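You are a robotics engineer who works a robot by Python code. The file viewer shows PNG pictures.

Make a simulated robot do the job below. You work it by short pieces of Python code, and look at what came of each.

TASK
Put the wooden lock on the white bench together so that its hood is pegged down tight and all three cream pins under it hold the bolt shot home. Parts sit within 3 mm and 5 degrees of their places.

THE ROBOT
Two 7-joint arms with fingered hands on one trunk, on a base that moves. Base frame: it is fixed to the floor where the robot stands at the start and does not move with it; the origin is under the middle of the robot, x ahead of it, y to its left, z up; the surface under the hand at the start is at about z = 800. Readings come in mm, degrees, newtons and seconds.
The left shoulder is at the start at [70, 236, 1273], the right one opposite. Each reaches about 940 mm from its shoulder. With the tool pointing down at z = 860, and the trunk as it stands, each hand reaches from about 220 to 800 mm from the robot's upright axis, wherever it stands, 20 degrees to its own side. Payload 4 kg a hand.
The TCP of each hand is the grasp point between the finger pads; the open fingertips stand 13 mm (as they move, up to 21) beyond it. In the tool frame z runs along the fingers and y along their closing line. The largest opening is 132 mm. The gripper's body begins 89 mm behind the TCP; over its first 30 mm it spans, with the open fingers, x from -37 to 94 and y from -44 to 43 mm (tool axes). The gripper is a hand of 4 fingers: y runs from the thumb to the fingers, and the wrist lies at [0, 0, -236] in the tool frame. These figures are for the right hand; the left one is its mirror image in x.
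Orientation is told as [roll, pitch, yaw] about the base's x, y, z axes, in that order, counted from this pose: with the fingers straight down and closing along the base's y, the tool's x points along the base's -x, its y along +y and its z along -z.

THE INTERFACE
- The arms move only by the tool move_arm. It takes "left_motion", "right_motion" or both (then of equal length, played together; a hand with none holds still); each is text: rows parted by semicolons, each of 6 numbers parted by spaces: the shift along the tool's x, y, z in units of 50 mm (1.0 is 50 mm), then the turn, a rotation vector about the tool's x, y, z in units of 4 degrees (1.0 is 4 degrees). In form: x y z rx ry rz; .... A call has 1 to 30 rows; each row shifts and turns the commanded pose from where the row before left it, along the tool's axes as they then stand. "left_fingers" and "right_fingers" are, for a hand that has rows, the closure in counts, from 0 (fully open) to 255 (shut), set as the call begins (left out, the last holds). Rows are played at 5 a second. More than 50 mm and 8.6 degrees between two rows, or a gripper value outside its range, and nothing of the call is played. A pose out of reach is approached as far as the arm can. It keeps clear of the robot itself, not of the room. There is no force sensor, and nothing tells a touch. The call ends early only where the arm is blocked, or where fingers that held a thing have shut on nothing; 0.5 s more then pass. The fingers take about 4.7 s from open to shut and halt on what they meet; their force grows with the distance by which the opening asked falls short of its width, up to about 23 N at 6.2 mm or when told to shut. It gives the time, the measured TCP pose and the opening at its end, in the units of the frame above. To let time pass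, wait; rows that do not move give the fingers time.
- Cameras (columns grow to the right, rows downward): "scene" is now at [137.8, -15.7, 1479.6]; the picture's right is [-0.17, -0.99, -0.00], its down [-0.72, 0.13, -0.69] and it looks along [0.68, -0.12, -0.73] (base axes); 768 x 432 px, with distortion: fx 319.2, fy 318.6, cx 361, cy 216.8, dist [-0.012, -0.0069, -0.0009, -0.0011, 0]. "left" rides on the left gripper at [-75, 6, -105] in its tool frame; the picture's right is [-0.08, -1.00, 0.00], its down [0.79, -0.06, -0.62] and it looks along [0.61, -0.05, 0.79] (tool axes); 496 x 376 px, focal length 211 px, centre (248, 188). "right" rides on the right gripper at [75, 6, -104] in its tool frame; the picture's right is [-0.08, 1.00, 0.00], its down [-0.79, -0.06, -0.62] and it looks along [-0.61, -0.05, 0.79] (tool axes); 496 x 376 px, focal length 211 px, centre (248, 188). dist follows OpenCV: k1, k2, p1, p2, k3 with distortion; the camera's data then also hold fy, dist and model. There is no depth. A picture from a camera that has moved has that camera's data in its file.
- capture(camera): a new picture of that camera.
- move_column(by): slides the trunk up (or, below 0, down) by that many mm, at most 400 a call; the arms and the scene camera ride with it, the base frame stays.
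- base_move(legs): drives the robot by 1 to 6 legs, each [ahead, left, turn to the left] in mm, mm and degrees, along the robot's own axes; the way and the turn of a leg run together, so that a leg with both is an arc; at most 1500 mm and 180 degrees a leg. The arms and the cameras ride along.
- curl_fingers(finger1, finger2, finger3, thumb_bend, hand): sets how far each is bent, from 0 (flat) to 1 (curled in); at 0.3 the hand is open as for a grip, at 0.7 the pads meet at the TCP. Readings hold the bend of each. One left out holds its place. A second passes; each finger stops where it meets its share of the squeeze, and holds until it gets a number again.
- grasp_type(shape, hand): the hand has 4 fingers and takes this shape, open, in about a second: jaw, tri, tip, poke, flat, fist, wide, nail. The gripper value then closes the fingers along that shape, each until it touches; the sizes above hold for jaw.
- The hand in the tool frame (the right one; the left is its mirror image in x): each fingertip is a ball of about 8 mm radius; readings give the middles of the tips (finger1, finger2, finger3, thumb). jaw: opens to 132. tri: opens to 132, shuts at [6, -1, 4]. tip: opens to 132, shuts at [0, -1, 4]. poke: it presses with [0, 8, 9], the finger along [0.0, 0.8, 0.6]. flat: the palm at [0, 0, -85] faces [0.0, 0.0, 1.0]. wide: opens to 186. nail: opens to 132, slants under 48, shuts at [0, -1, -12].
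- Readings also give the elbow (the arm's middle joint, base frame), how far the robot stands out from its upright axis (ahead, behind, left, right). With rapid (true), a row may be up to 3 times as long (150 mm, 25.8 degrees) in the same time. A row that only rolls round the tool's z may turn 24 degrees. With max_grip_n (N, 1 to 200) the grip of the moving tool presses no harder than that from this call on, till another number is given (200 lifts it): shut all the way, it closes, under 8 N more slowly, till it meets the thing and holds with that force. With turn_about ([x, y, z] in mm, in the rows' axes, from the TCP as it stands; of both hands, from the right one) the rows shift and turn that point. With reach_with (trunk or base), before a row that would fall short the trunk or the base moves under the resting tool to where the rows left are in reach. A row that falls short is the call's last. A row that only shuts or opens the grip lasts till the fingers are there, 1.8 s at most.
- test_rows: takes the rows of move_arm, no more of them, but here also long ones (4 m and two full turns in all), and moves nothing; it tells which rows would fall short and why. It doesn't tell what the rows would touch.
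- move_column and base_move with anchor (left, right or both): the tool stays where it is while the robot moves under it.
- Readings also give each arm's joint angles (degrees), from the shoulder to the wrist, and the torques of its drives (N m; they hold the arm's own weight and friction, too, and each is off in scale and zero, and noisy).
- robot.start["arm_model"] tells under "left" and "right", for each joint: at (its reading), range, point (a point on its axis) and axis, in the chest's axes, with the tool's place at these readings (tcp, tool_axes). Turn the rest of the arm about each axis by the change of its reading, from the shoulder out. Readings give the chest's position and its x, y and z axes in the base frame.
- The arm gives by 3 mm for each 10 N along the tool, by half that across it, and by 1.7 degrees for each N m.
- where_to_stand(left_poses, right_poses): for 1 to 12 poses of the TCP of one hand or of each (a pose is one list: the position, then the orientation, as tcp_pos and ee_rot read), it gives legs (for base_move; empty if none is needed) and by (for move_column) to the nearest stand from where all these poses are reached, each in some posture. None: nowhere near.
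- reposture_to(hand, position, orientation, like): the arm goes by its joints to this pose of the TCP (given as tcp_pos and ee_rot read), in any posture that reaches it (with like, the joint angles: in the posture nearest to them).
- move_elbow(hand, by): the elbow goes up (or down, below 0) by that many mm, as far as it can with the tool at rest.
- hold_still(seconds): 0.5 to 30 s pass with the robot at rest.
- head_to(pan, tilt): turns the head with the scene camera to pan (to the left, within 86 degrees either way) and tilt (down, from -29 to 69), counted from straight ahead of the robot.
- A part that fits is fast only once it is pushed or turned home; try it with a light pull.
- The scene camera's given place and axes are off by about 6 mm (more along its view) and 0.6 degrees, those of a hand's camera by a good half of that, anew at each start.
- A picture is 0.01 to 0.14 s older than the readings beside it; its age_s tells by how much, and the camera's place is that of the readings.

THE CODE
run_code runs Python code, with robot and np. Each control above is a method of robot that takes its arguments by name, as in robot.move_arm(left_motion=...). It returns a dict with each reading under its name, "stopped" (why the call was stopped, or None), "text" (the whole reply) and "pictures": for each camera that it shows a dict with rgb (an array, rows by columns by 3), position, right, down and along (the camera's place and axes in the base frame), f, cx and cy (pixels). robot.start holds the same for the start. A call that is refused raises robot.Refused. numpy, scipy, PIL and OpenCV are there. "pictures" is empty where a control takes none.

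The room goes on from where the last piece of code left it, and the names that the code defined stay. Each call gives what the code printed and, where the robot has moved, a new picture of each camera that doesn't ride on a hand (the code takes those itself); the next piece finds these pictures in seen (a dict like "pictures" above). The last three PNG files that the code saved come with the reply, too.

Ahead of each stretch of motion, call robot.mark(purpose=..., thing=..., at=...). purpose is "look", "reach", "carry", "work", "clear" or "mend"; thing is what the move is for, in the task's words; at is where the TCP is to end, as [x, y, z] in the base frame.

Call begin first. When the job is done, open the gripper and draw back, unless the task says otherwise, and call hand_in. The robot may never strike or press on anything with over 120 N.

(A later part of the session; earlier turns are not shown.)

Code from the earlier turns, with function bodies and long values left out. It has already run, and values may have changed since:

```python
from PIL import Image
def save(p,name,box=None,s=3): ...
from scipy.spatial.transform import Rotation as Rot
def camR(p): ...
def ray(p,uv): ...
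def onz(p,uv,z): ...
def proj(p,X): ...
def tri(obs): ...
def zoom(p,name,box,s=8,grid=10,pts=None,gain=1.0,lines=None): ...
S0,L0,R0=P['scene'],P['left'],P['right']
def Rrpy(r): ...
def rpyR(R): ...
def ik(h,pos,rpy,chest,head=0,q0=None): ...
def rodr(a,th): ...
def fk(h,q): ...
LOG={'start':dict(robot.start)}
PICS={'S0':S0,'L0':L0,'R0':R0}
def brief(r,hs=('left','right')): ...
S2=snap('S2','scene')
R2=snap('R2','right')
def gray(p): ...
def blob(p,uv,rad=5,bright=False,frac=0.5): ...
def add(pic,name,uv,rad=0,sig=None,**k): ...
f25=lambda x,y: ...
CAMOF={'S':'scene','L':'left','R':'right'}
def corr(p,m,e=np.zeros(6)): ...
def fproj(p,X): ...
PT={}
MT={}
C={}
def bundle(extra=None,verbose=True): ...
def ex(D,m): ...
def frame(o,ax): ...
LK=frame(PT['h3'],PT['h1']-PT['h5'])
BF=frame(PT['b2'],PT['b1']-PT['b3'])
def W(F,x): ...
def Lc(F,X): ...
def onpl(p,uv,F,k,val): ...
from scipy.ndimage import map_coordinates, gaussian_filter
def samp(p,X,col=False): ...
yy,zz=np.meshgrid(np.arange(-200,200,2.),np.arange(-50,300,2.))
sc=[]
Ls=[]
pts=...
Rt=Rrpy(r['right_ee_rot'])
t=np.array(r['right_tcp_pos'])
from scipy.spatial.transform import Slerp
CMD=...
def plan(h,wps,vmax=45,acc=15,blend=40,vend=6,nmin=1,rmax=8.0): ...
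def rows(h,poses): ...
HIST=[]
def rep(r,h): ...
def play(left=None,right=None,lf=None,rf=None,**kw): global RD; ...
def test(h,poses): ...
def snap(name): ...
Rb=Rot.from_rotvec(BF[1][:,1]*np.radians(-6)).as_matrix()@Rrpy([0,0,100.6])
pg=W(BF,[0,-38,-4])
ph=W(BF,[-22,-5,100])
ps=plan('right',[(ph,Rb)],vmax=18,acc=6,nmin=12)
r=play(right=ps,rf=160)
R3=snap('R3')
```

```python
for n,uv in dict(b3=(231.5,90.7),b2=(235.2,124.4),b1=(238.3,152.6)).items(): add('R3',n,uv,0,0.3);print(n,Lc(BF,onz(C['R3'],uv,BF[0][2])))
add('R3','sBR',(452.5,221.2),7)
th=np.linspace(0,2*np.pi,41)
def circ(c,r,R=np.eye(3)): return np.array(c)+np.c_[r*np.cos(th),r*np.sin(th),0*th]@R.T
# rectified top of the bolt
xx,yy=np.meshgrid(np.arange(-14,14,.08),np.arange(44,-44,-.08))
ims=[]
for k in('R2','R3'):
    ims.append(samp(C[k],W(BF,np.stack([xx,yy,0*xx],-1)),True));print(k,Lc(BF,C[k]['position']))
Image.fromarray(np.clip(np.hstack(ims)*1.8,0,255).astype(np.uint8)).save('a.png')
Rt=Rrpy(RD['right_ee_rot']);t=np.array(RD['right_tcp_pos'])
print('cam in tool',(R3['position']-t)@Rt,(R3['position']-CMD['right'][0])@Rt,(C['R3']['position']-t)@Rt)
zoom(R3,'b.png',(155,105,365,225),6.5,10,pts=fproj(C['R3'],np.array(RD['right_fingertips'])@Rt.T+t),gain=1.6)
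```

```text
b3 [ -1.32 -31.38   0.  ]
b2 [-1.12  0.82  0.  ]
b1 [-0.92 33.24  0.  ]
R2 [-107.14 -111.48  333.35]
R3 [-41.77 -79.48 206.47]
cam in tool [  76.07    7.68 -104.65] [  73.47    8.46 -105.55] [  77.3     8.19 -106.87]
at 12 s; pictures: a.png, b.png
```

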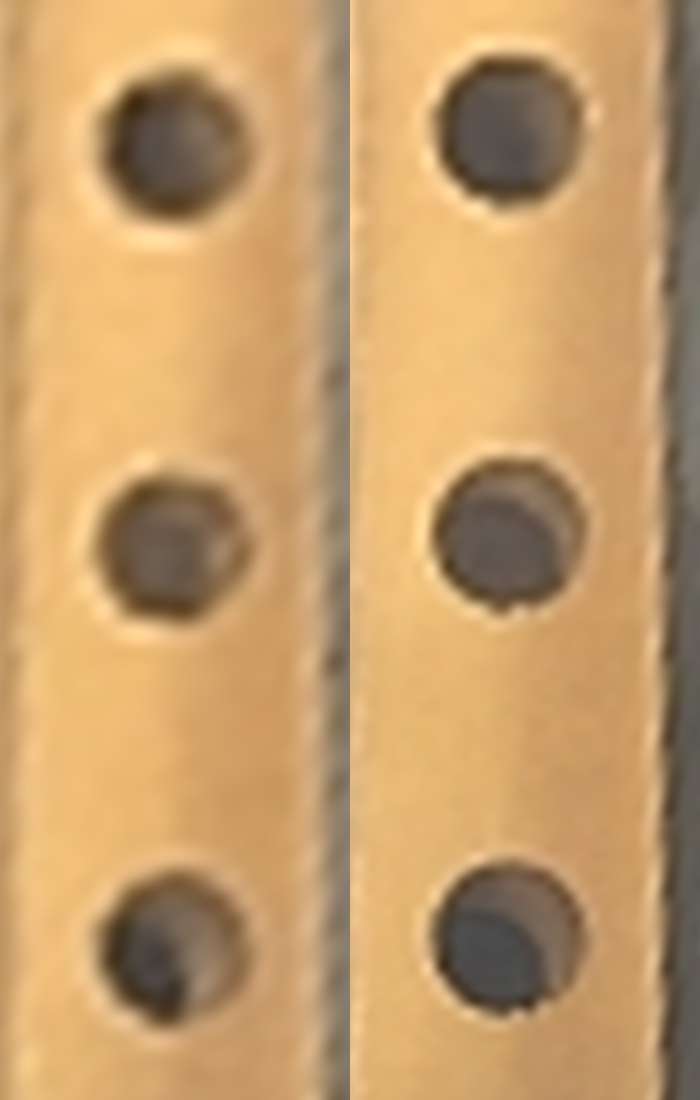

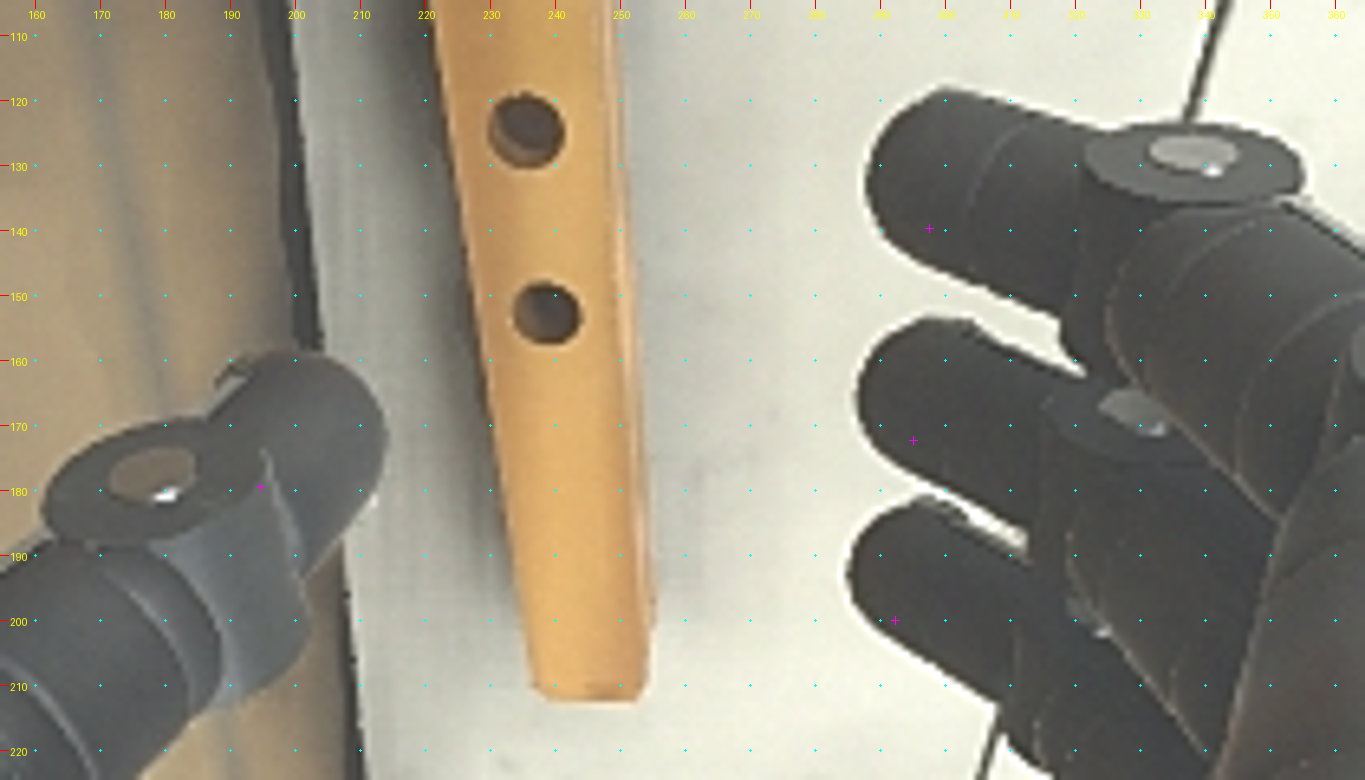

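```python
def nomR(sx):
    al=np.array([-0.6155*sx,-0.0485,0.7866]);al/=np.linalg.norm(al);rt=np.array([-0.0786,0.9969*sx,0]);rt-=al*(rt@al);rt/=np.linalg.norm(rt);return np.array([rt,np.cross(al,rt),al])
NOM={'R':dict(position=np.array([75,6,-104.5]),f=210.7,cx=248.,cy=188.),'L':dict(position=np.array([-75,6,-104.5]),f=210.7,cx=248.,cy=188.)}
for k,s in(('R',1),('L',-1)): NOM[k]['right'],NOM[k]['down'],NOM[k]['along']=nomR(s);print(camR(NOM[k]))
def edgepts(p,c,r0,angs,sign=1,w=4,g=None):
    g=gray(p) if g is None else g;out=[]
    for a in np.radians(angs):
        rr=np.arange(r0-w,r0+w,.1);d=np.array([np.cos(a),np.sin(a)]);xy=np.array(c)+rr[:,None]*d
        v=gaussian_filter(map_coordinates(g,[xy[:,1],xy[:,0]],order=3),4);gr=np.gradient(v);gr=np.abs(gr) if sign==0 else gr*sign
        out.append(xy[gr.argmax()])
    return np.array(out)
TIPS=[]
for c,r0,an,X in [((301.5,132.5),14,range(120,260,15),[23,32,5]),((298.8,166),12.5,range(125,260,15),[0,32,5]),((296,192.6),11.4,range(130,260,15),[-23,32,5]),((201,171.5),13,range(-50,35,12),[0,-32.7,4])]:
    TIPS.append(('R',np.array(X,float),edgepts(R3,c,r0,an)))
e2=[]
for c,r0,an,X in [((375,128),15,range(160,260,15),[23,74,5]),((139.5,175),13.5,range(-80,10,15),[0,-75.3,4])]:
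    TIPS.append(('R',np.array(X,float),edgepts(R0,c,r0,an)));e2+=list(TIPS[-1][2])
e3=[]
for c,r0,an,X in [((119.5,136.5),15,range(-80,25,15),[-23,74,5]),((357.5,183.5),13.5,range(170,265,15),[0,-75.3,4]),((130.5,170),13,range(-60,25,15),[0,74,5]),((139,197.5),12,range(-55,25,15),[23,74,5])]:
    TIPS.append(('L',np.array(X,float),edgepts(L0,c,r0,an)));e3+=list(TIPS[-1][2])
def tipres(m,rad=8.0):
    out=[]
    for k,X,E in TIPS:
        q=corr(NOM[k],m['SLR'.index(k)]);v=np.c_[(E-[248,188])/210.7,np.ones(len(E))]@camR(q);v/=np.linalg.norm(v,axis=1)[:,None]
        out.append(np.linalg.norm(np.cross(v,X-q['position']),axis=1)-rad)
    return out
def ex2(D,m):
    t=np.concatenate(tipres(m));mu=t.mean()
    return np.r_[ex(D,m),(t-mu)/.5,mu/.4]
bundle(ex2)
for t in tipres(np.array([MT[k] for k in 'SLR'])):print(t)
zoom(L0,'a.png',(90,105,400,225),4.5,0,pts=e3,gain=1.4);zoom(R0,'b.png',(90,105,400,225),4.5,0,pts=e2,gain=1.4)
```

```text
[[-0.08  1.   -0.  ]
 [-0.78 -0.06 -0.62]
 [-0.62 -0.05  0.79]]
[[-0.08 -1.    0.  ]
 [ 0.78 -0.06 -0.62]
 [ 0.62 -0.05  0.79]]
S [ 0.38 -0.52  0.2  -2.27  3.06  0.25] +- [0.14 0.13 0.13 1.66 1.6  1.48]
L [ 0.05 -0.22 -0.37  1.53 -0.82 -5.7 ] +- [0.18 0.15 0.11 0.5  0.49 0.45]
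R [-0.06 -0.05  0.48 -1.78  4.88 -7.66] +- [0.11 0.11 0.09 0.3  0.3  0.56]
L0 [-0.04 -0.01 -0.02  0.18 -0.31 -0.22] rms 0.1 []
L2 [ 0.06 -0.01  0.12 -0.56  0.94 -0.63] rms 0.22 [('rackBRtop', [-1.1, 0.2])]
R0 [ 0.07 -0.04 -0.    1.    0.38  1.31] rms 0.14 []
R1 [-0.1  -0.05 -0.11  0.6  -1.36 -0.4 ] rms 0.05 []
R2 [ 0.06 -0.04 -0.02  0.76  0.71 -0.62] rms 0.07 []
R3 [-0.06  0.06  0.04 -0.39 -0.75  0.51] rms 0.04 []
S0 [ 0.01 -0.02 -0.    0.01 -0.09 -0.18] rms 0.15 []
S2 [ 0.    0.    0.01 -0.07  0.18  0.19] rms 0.13 []
b1 [1017.53 -337.29  829.7 ] [0.88 0.91 1.35]
b2 [1023.37 -368.97  829.7 ] [0.89 0.85 1.35]
b3 [1029.24 -400.38  829.7 ] [0.9  0.82 1.35]
baseFLbot [626.62 -39.98 800.02] [1.19 1.15 1.37]
baseFRbot [ 644.54 -298.39  800.04] [0.93 0.84 1.36]
h1 [ 682.81 -142.82  935.37] [0.65 0.69 0.83]
h2 [ 684.89 -173.59  935.35] [0.63 0.67 0.83]
h3 [ 687.3  -205.79  935.36] [0.62 0.64 0.82]
h4 [ 689.36 -237.62  935.35] [0.61 0.63 0.82]
h5 [ 691.7  -268.79  935.35] [0.61 0.62 0.82]
hoodF [ 805.91 -439.76  826.85] [0.75 0.72 1.01]
hoodN [ 679.62 -438.01  826.86] [0.72 0.72 1.01]
peg1 [703.29 132.04 861.5 ] [1.09 1.19 1.7 ]
peg2 [706.8   81.92 861.86] [1.05 1.1  1.68]
pin1 [571.83 143.11 870.83] [1.13 1.25 1.61]
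pin2 [575.09  97.8  877.42] [1.11 1.17 1.65]
pin3 [578.15  53.46 863.44] [1.   1.12 1.39]
prFLbot [682.25 152.5  800.03] [1.33 1.44 1.37]
prFLtop [682.39 151.89 828.24] [1.12 1.35 1.73]
prFRbot [689.49  58.73 800.01] [1.38 1.3  1.37]
rackBRbot [599.69  32.64 800.  ] [1.05 1.15 1.35]
rackBRtop [599.81  32.38 827.16] [1.02 1.14 1.51]
rackFLtop [550.72 161.85 830.88] [1.25 2.04 4.62]
rackFRbot [560.7   30.11 800.01] [1.07 1.17 1.36]
sBL [714.09 -48.33 819.06] [0.82 0.81 1.01]
sBR [ 730.32 -277.94  819.07] [0.69 0.68 1.  ]
sFL [638.34 -53.79 819.06] [0.8  0.82 1.01]
sFR [ 654.61 -283.46  819.06] [0.69 0.68 1.01]
topBL [ 708.21 -129.79  934.98] [1.06 1.01 1.44]
topBR [ 718.69 -278.4   934.66] [1.68 0.86 2.05]
topFR [ 666.47 -282.63  934.66] [0.92 0.79 1.36]
[-0.04  0.05  0.11  0.19  0.39  0.21  0.32  0.24  0.09  0.17]
[ 0.12  0.24  0.29  0.29  0.29  0.17  0.11  0.04 -0.12]
[ 0.33  0.27  0.46  0.57  0.17  0.19 -0.01 -0.07 -0.23]
[ 0.25  0.12  0.06  0.13  0.37 -0.04  0.2   0.55]
[0.32 0.42 0.3  0.48 0.37 0.3  0.12]
[0.97 0.8  0.65 0.54 0.35 0.09]
[-0.05  0.1   0.15  0.23  0.25  0.24  0.23]
[0.23 0.01 0.07 0.17 0.35 0.61 0.77]
[-0.02  0.12  0.3   0.35  0.13  0.35]
[0.17 0.16 0.17 0.11 0.27 0.48]
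at 12 s; pictures: a.png, b.png
```

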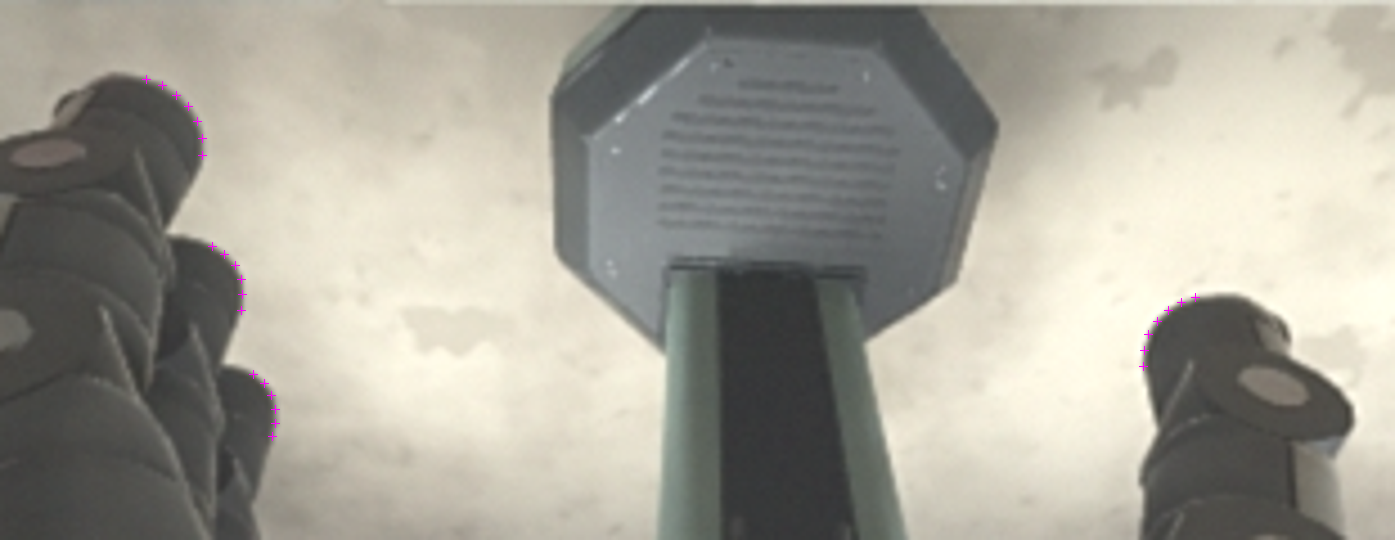

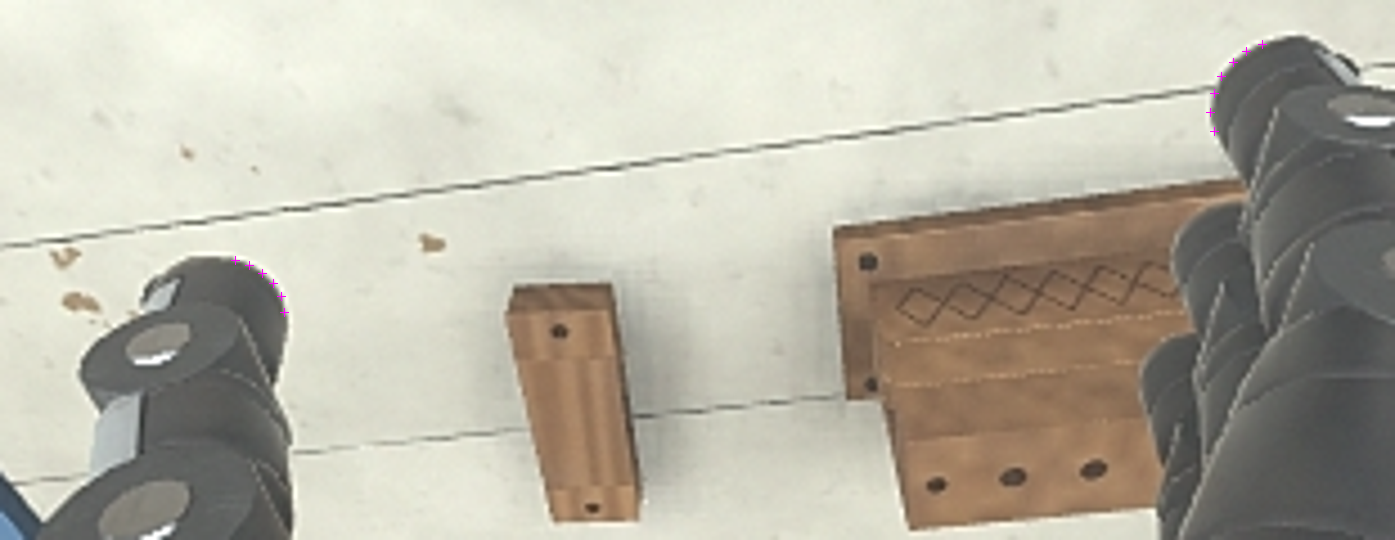

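```python
LK=frame(PT['h3'],PT['h1']-PT['h5']);BF=frame(PT['b2'],PT['b1']-PT['b3'])
TC={k:corr(NOM[k],MT[k]) for k in 'LR'};ID=(np.zeros(3),np.eye(3))
print(TC['R']['position'],TC['L']['position'])
for n,uv in dict(pip=(126,217),pipout=(101.5,224),dip=(178,177.5)).items(): print(n,onpl(TC['R'],uv,ID,0,11))
print('f1 pip',onpl(TC['R'],(388,160),ID,0,34),onpl(TC['R'],(415,167),ID,0,34))
print('open pip',onpl(TC['R'],(122,218.5),ID,0,11))
yy,zz=np.meshgrid(np.arange(-200,200,2.),np.arange(-50,300,2.))
def sweep(A,B,yy,zz):
    sc=[]
    for d in range(365,410,1):
        X=W(LK,np.stack([np.full_like(yy,d),yy,zz],-1))
        a,b=samp(C[A],X),samp(C[B],X);a=gaussian_filter(a,1.5)-gaussian_filter(a,12);b=gaussian_filter(b,1.5)-gaussian_filter(b,12)
        sc.append((np.corrcoef(a.ravel(),b.ravel())[0,1],d))
    return max(sc)
print(sweep('S0','S2',yy,zz))
yy,zz=np.meshgrid(np.arange(-240,-130,1.),np.arange(-120,10,1.));print(sweep('R3','S2',yy,zz),sweep('R3','R2',yy,zz))
print('edge',Lc(LK,onz(C['R3'],(200,118),800)),'bolt',Lc(LK,W(BF,[0,-25,0])))
print('tcp via cam',C['R3']['position']-CMD['right'][1]@TC['R']['position'],CMD['right'][0],RD['right_tcp_pos'])
```

```text
[  76.03    4.29 -113.54] [ -79.27    4.81 -108.47]
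pip [ 11.   -56.06 -46.77]
pipout [ 11.   -65.47 -50.42]
dip [ 11.   -40.04 -17.34]
f1 pip [ 34.    51.17 -47.85] [ 34.    57.31 -53.16]
open pip [ 11.   -57.52 -47.6 ]
(np.float64(0.9780483396844942), 381)
(np.float64(0.33214226200384467), 381) (np.float64(0.4823293557311422), 390)
edge [ 369.59 -178.55 -135.36] bolt [ 326.56 -211.29 -105.66]
tcp via cam [ 999.84 -376.88  922.37] [1001.73 -378.    922.19] [1000.4, -375.6, 923.0]
at 12 s; pictures: none, as the robot has not moved
```

```python
pg=W(BF,[-17.5,-28,-9.5])
robot.mark(purpose='reach',thing='bolt',at=pg.round(1).tolist())
r=play(right=plan('right',[(W(BF,[-17.5,-28,35]),Rb),(pg,Rb)],vmax=25,acc=8,vend=5),rf=122)
R4=snap('R4')
zoom(R4,'a.png',(0,0,496,376),2.6,20,gain=1.4)
```

```text
t 14.6 stopped None right [1010.2, -398.6, 820.1] [-5.7, 0.0, 100.5] err [-1.08  1.1  -0.1 ] [-0.05  0.29 -0.1 ] gap 68.1 jaw [0.49, 0.49, 0.49, 0.5]
   tips [[23.5, 43.0, 4.9], [0.3, 41.8, 5.0], [-22.6, 41.5, 4.4], [-0.2, -43.2, 2.8]] 
   q [91.5, 32.5, -124.3, 64.5, -54.9, 11.3, -51.8] tau [23.16, -0.3, 6.23, -1.85, 0.19, -0.29, 0.1] chest [302.9, -214.1, 1270.8]
at 15 s; pictures: scene, a.png
```

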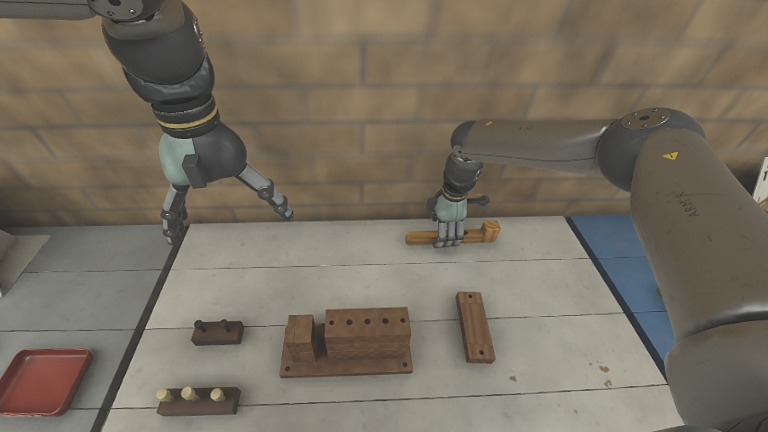

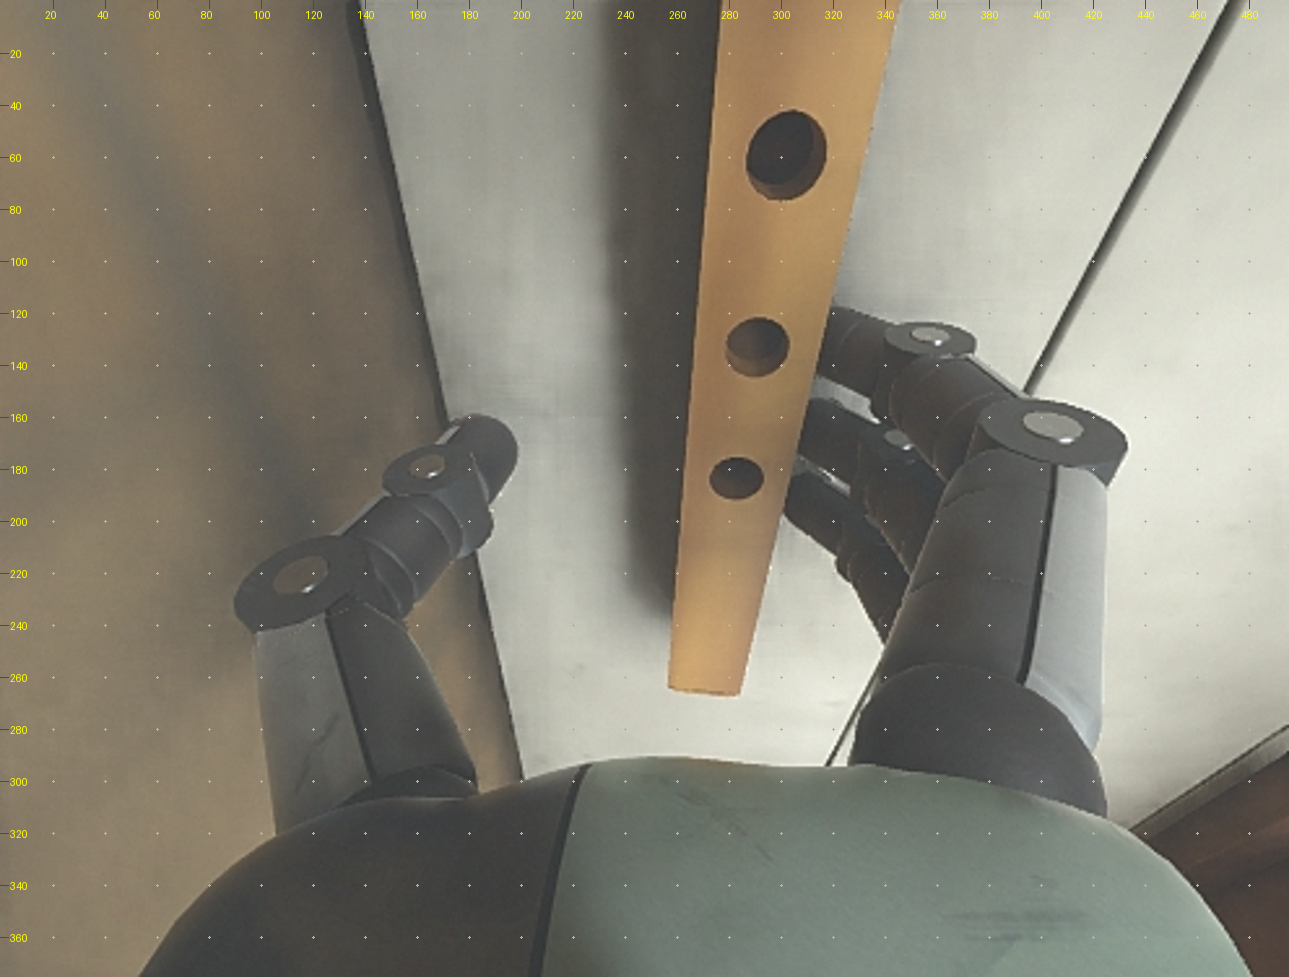

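```python
R4b=snap('R4b');S4=snap('S4');L4=snap('L4')
print(np.abs(gray(R4b)-gray(R4)).mean())
for z in (829.7,835,840):
    print(z,[Lc(BF,onz(C['R4'],uv,z)) for uv in [(302,59),(290.7,132.7),(282.7,183.2)]])
zoom(R4b,'a.png',(0,0,496,376),2.6,20,gain=1.4)
zoom(S4,'b.png',(370,180,520,270),9,10,gain=1.3)
```

```text
5.348023995152712
829.7 [array([-46.36, -88.87,   0.  ]), array([-43.41, -56.69,   0.  ]), array([-40.31, -24.49,   0.  ])]
835 [array([-45.8 , -89.54,   5.3 ]), array([-43.01, -59.01,   5.3 ]), array([-40.07, -28.46,   5.3 ])]
840 [array([-45.28, -90.18,  10.3 ]), array([-42.63, -61.2 ,  10.3 ]), array([-39.84, -32.21,  10.3 ])]
at 15 s; pictures: a.png, b.png
```

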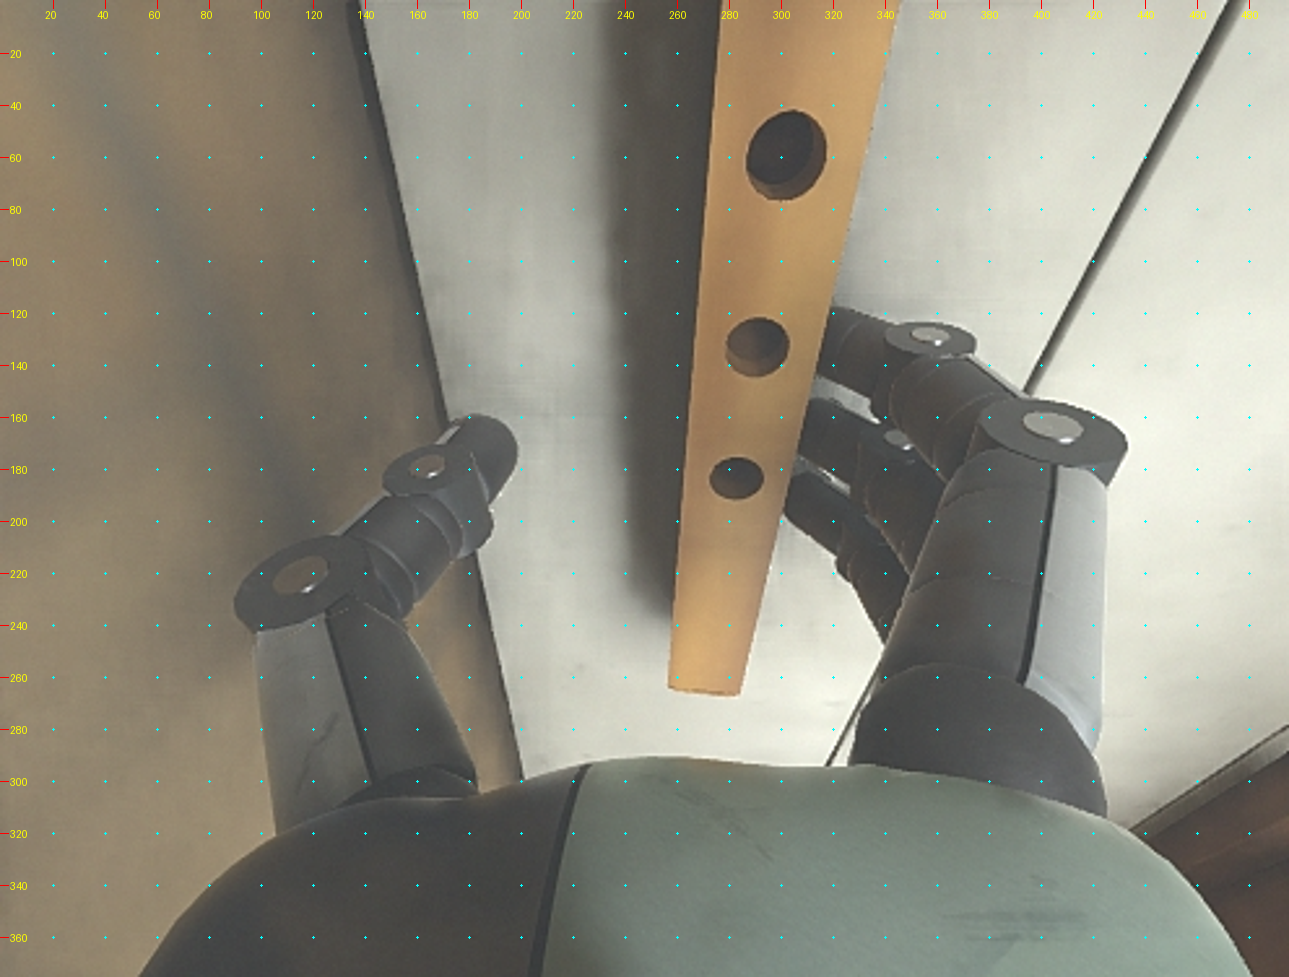

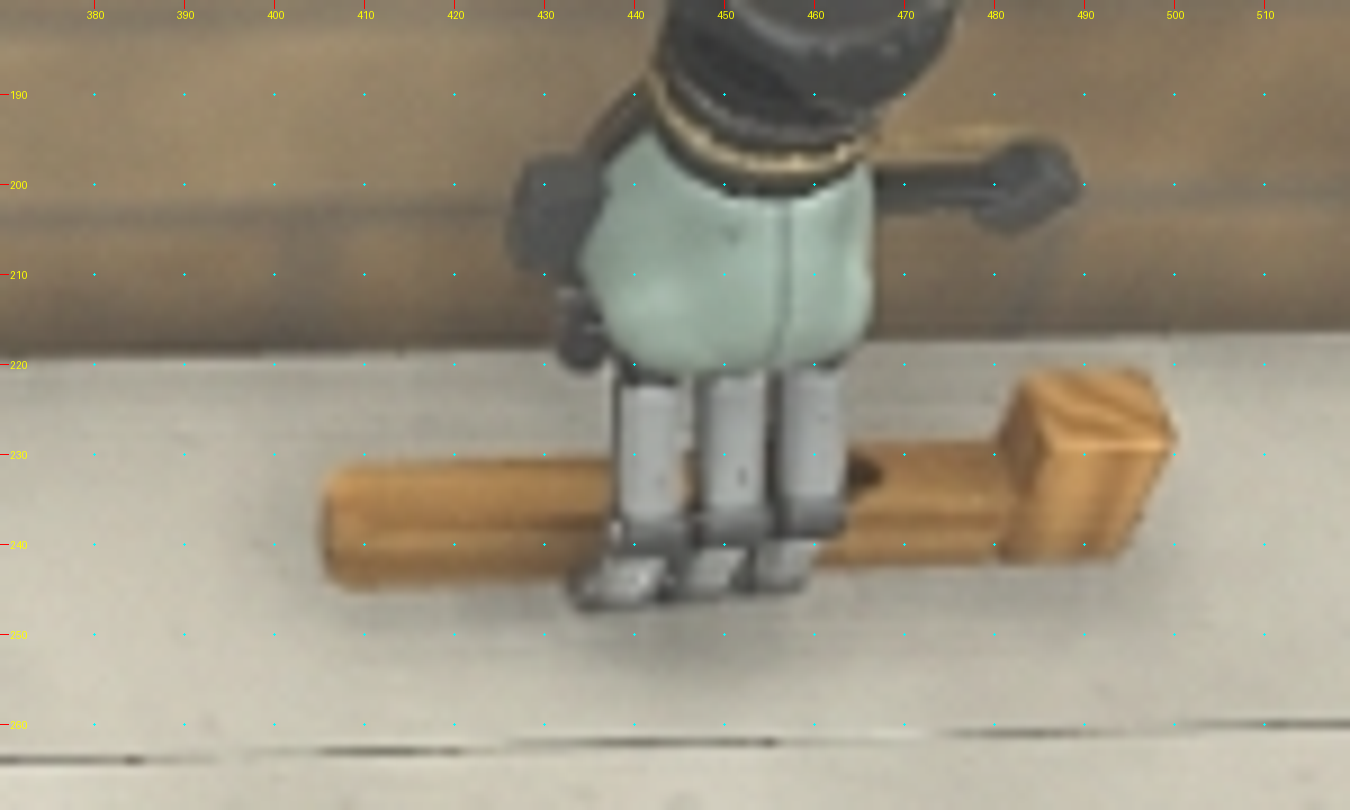

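```python
B=[onz(C['R4'],uv,829.7) for uv in [(302,59),(290.7,132.7),(282.7,183.2)]]
off=CMD['right'][0]-(C['R4']['position']-CMD['right'][1]@TC['R']['position']);print('cmd minus camera-derived tcp',off)
BF2=frame(B[1],B[2]-B[0]);yawB=np.degrees(np.arctan2(-BF2[1][0,1],BF2[1][1,1]));print(yawB)
Rb2=Rrpy([0,0,90+yawB]);pg=W(BF2,[0,-35,-9.7])+np.r_[off[:2],0]
print(Lc(LK,pg))
robot.mark(purpose='reach',thing='bolt',at=pg.round(1).tolist())
r=play(right=plan('right',[(pg,Rb2)],vmax=25,acc=8,vend=5))
R5=snap('R5')
zoom(R5,'a.png',(0,0,496,376),2.6,20,gain=1.4)
```

```text
cmd minus camera-derived tcp [ 2.33 -1.65 -0.5 ]
5.157063964533475
[ 289.89 -284.48 -115.36]
t 16.2 stopped None right [995.5, -467.6, 821.1] [0.2, 0.1, 95.1] err [-1.01  1.54  1.1 ] [-0.12  0.19 -0.06] gap 67.9 jaw [0.49, 0.49, 0.49, 0.5]
   tips [[23.5, 43.0, 4.9], [0.3, 41.8, 5.0], [-22.6, 41.5, 4.4], [-0.2, -43.2, 2.8]] 
   q [90.3, 36.3, -123.5, 58.7, -60.8, 16.7, -56.5] tau [22.19, -1.0, 5.01, -1.83, -0.14, -0.09, 0.07] chest [302.9, -214.5, 1271.2]
at 16 s; pictures: scene, a.png
```

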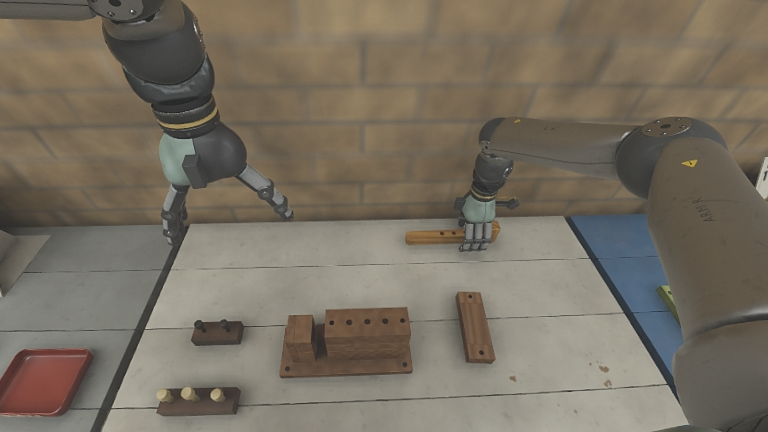

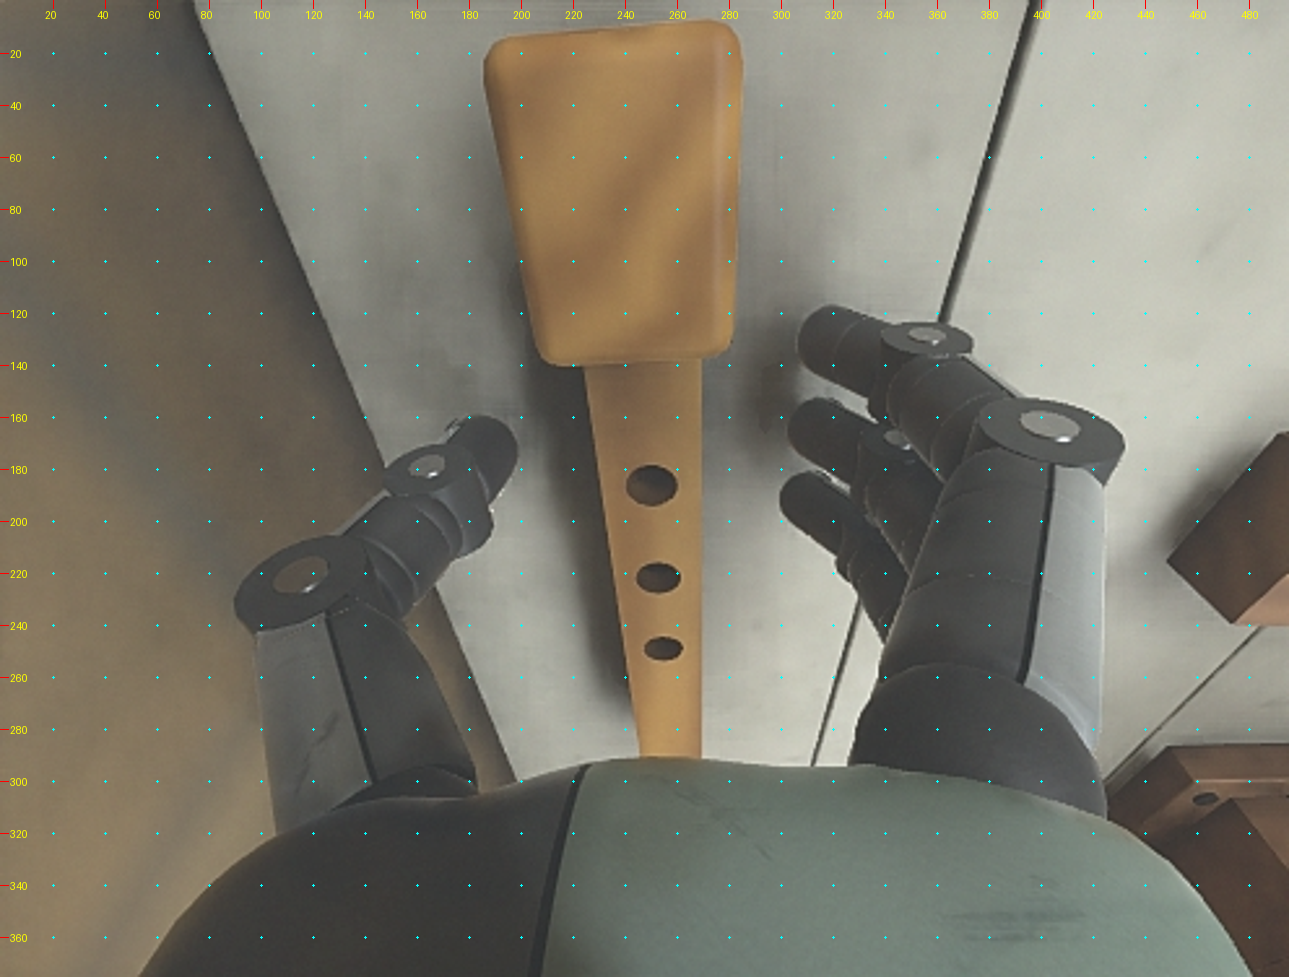

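```python
def stay(h,n=1): return [(CMD[h][0].copy(),CMD[h][1].copy())]*n
print([onpl(TC['R'],uv,ID,2,-9.5) for uv in [(250.2,186),(252.6,221.6),(254.6,248.8)]])
r=play(right=stay('right'),rf=255)
R6=snap('R6')
zoom(R6,'a.png',(0,0,496,376),2.6,20,gain=1.4)
```

```text
[array([-3.74, -0.52, -9.5 ]), array([-35.96,  -0.89,  -9.5 ]), array([-68.  ,  -1.13,  -9.5 ])]
t 18.9 stopped None right [995.8, -467.4, 820.9] [0.2, 0.2, 95.1] err [-0.71  1.74  0.9 ] [-0.22  0.18 -0.06] gap 20.8 jaw [0.65, 0.64, 0.64, 0.64]
   tips [[23.3, 16.8, 4.7], [0.5, 16.5, 4.6], [-23.1, 17.2, 5.1], [-0.7, -18.8, 3.5]] 
   q [90.3, 36.2, -123.5, 58.6, -60.8, 16.7, -56.5] tau [22.53, -0.13, 5.46, -1.94, 0.01, -0.21, 0.11] chest [303.1, -214.3, 1271.1]
at 19 s; pictures: scene, a.png
```

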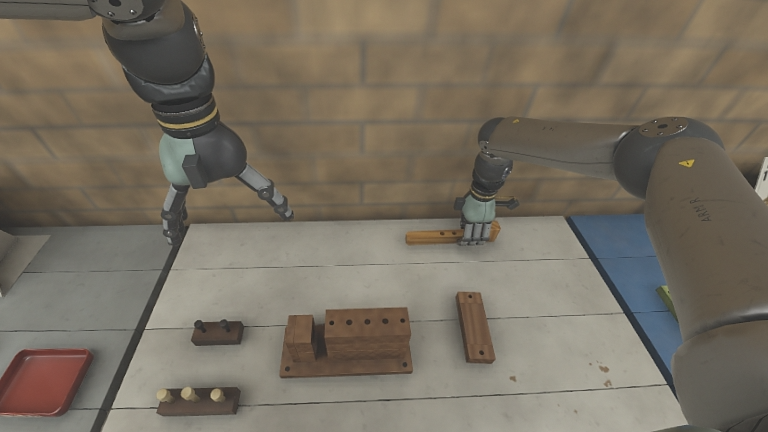

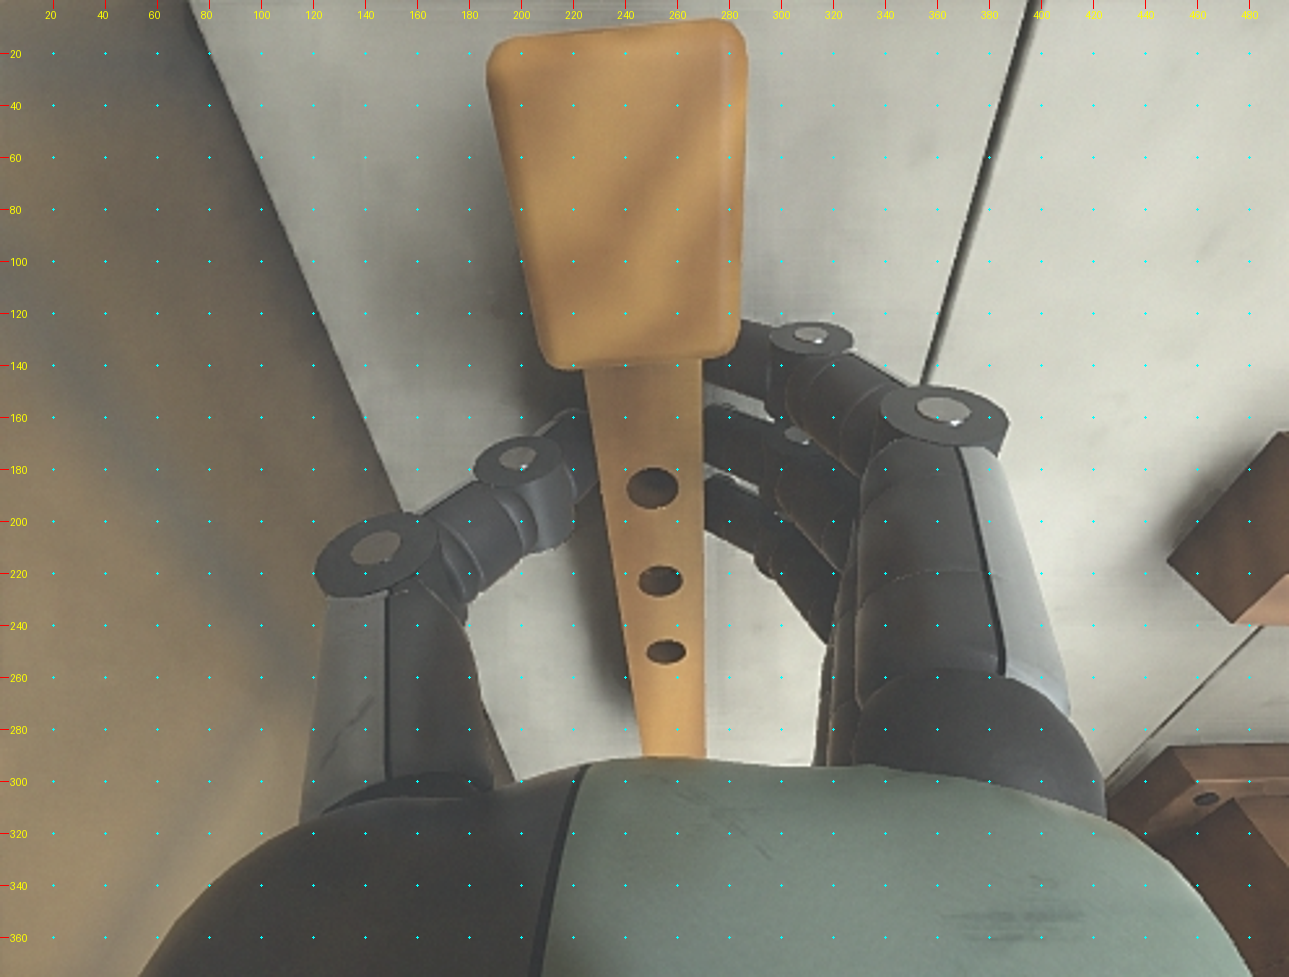

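```python
yawL=np.degrees(np.arctan2(-LK[1][0,1],LK[1][1,1]));print(yawL)
Ri=Rrpy([0,0,90+yawL-0.1]);pi_=W(LK,[0,-252,-46.3])+np.r_[off[:2],0]*.7
robot.mark(purpose='carry',thing='bolt',at=W(LK,[0,-116,-46]).round(1).tolist())
ps=plan('right',[(CMD['right'][0]+[-5,0,65],Rb2),(pi_,Ri)],vmax=40,acc=8,vend=6,blend=45)
r=play(right=ps)
R7=snap('R7');S7=snap('S7');L7=snap('L7')
zoom(R7,'a.png',(0,0,496,376),2.6,20,gain=1.4)
zoom(S7,'b.png',(370,260,560,380),7,10,gain=1.3)
zoom(L7,'c.png',(340,80,496,200),8,10,gain=1.4)
```

```text
4.039687878341682
t 22.1 stopped None right [705.4, -458.3, 890.8] [0.3, -0.1, 94.1] err [-1.28  0.02  1.74] [0.08 0.31 0.16] gap 20.5 jaw [0.65, 0.64, 0.64, 0.64]
   tips [[23.3, 16.8, 4.7], [0.5, 16.5, 4.6], [-23.1, 17.2, 5.1], [-0.7, -18.8, 3.5]] 
   q [103.6, 70.6, -121.4, 134.1, -73.5, -9.4, -21.3] tau [10.87, -3.51, 6.59, 1.55, -0.02, -0.03, 0.07] chest [302.4, -214.2, 1272.3]
at 22 s; pictures: scene, a.png, b.png, c.png
```

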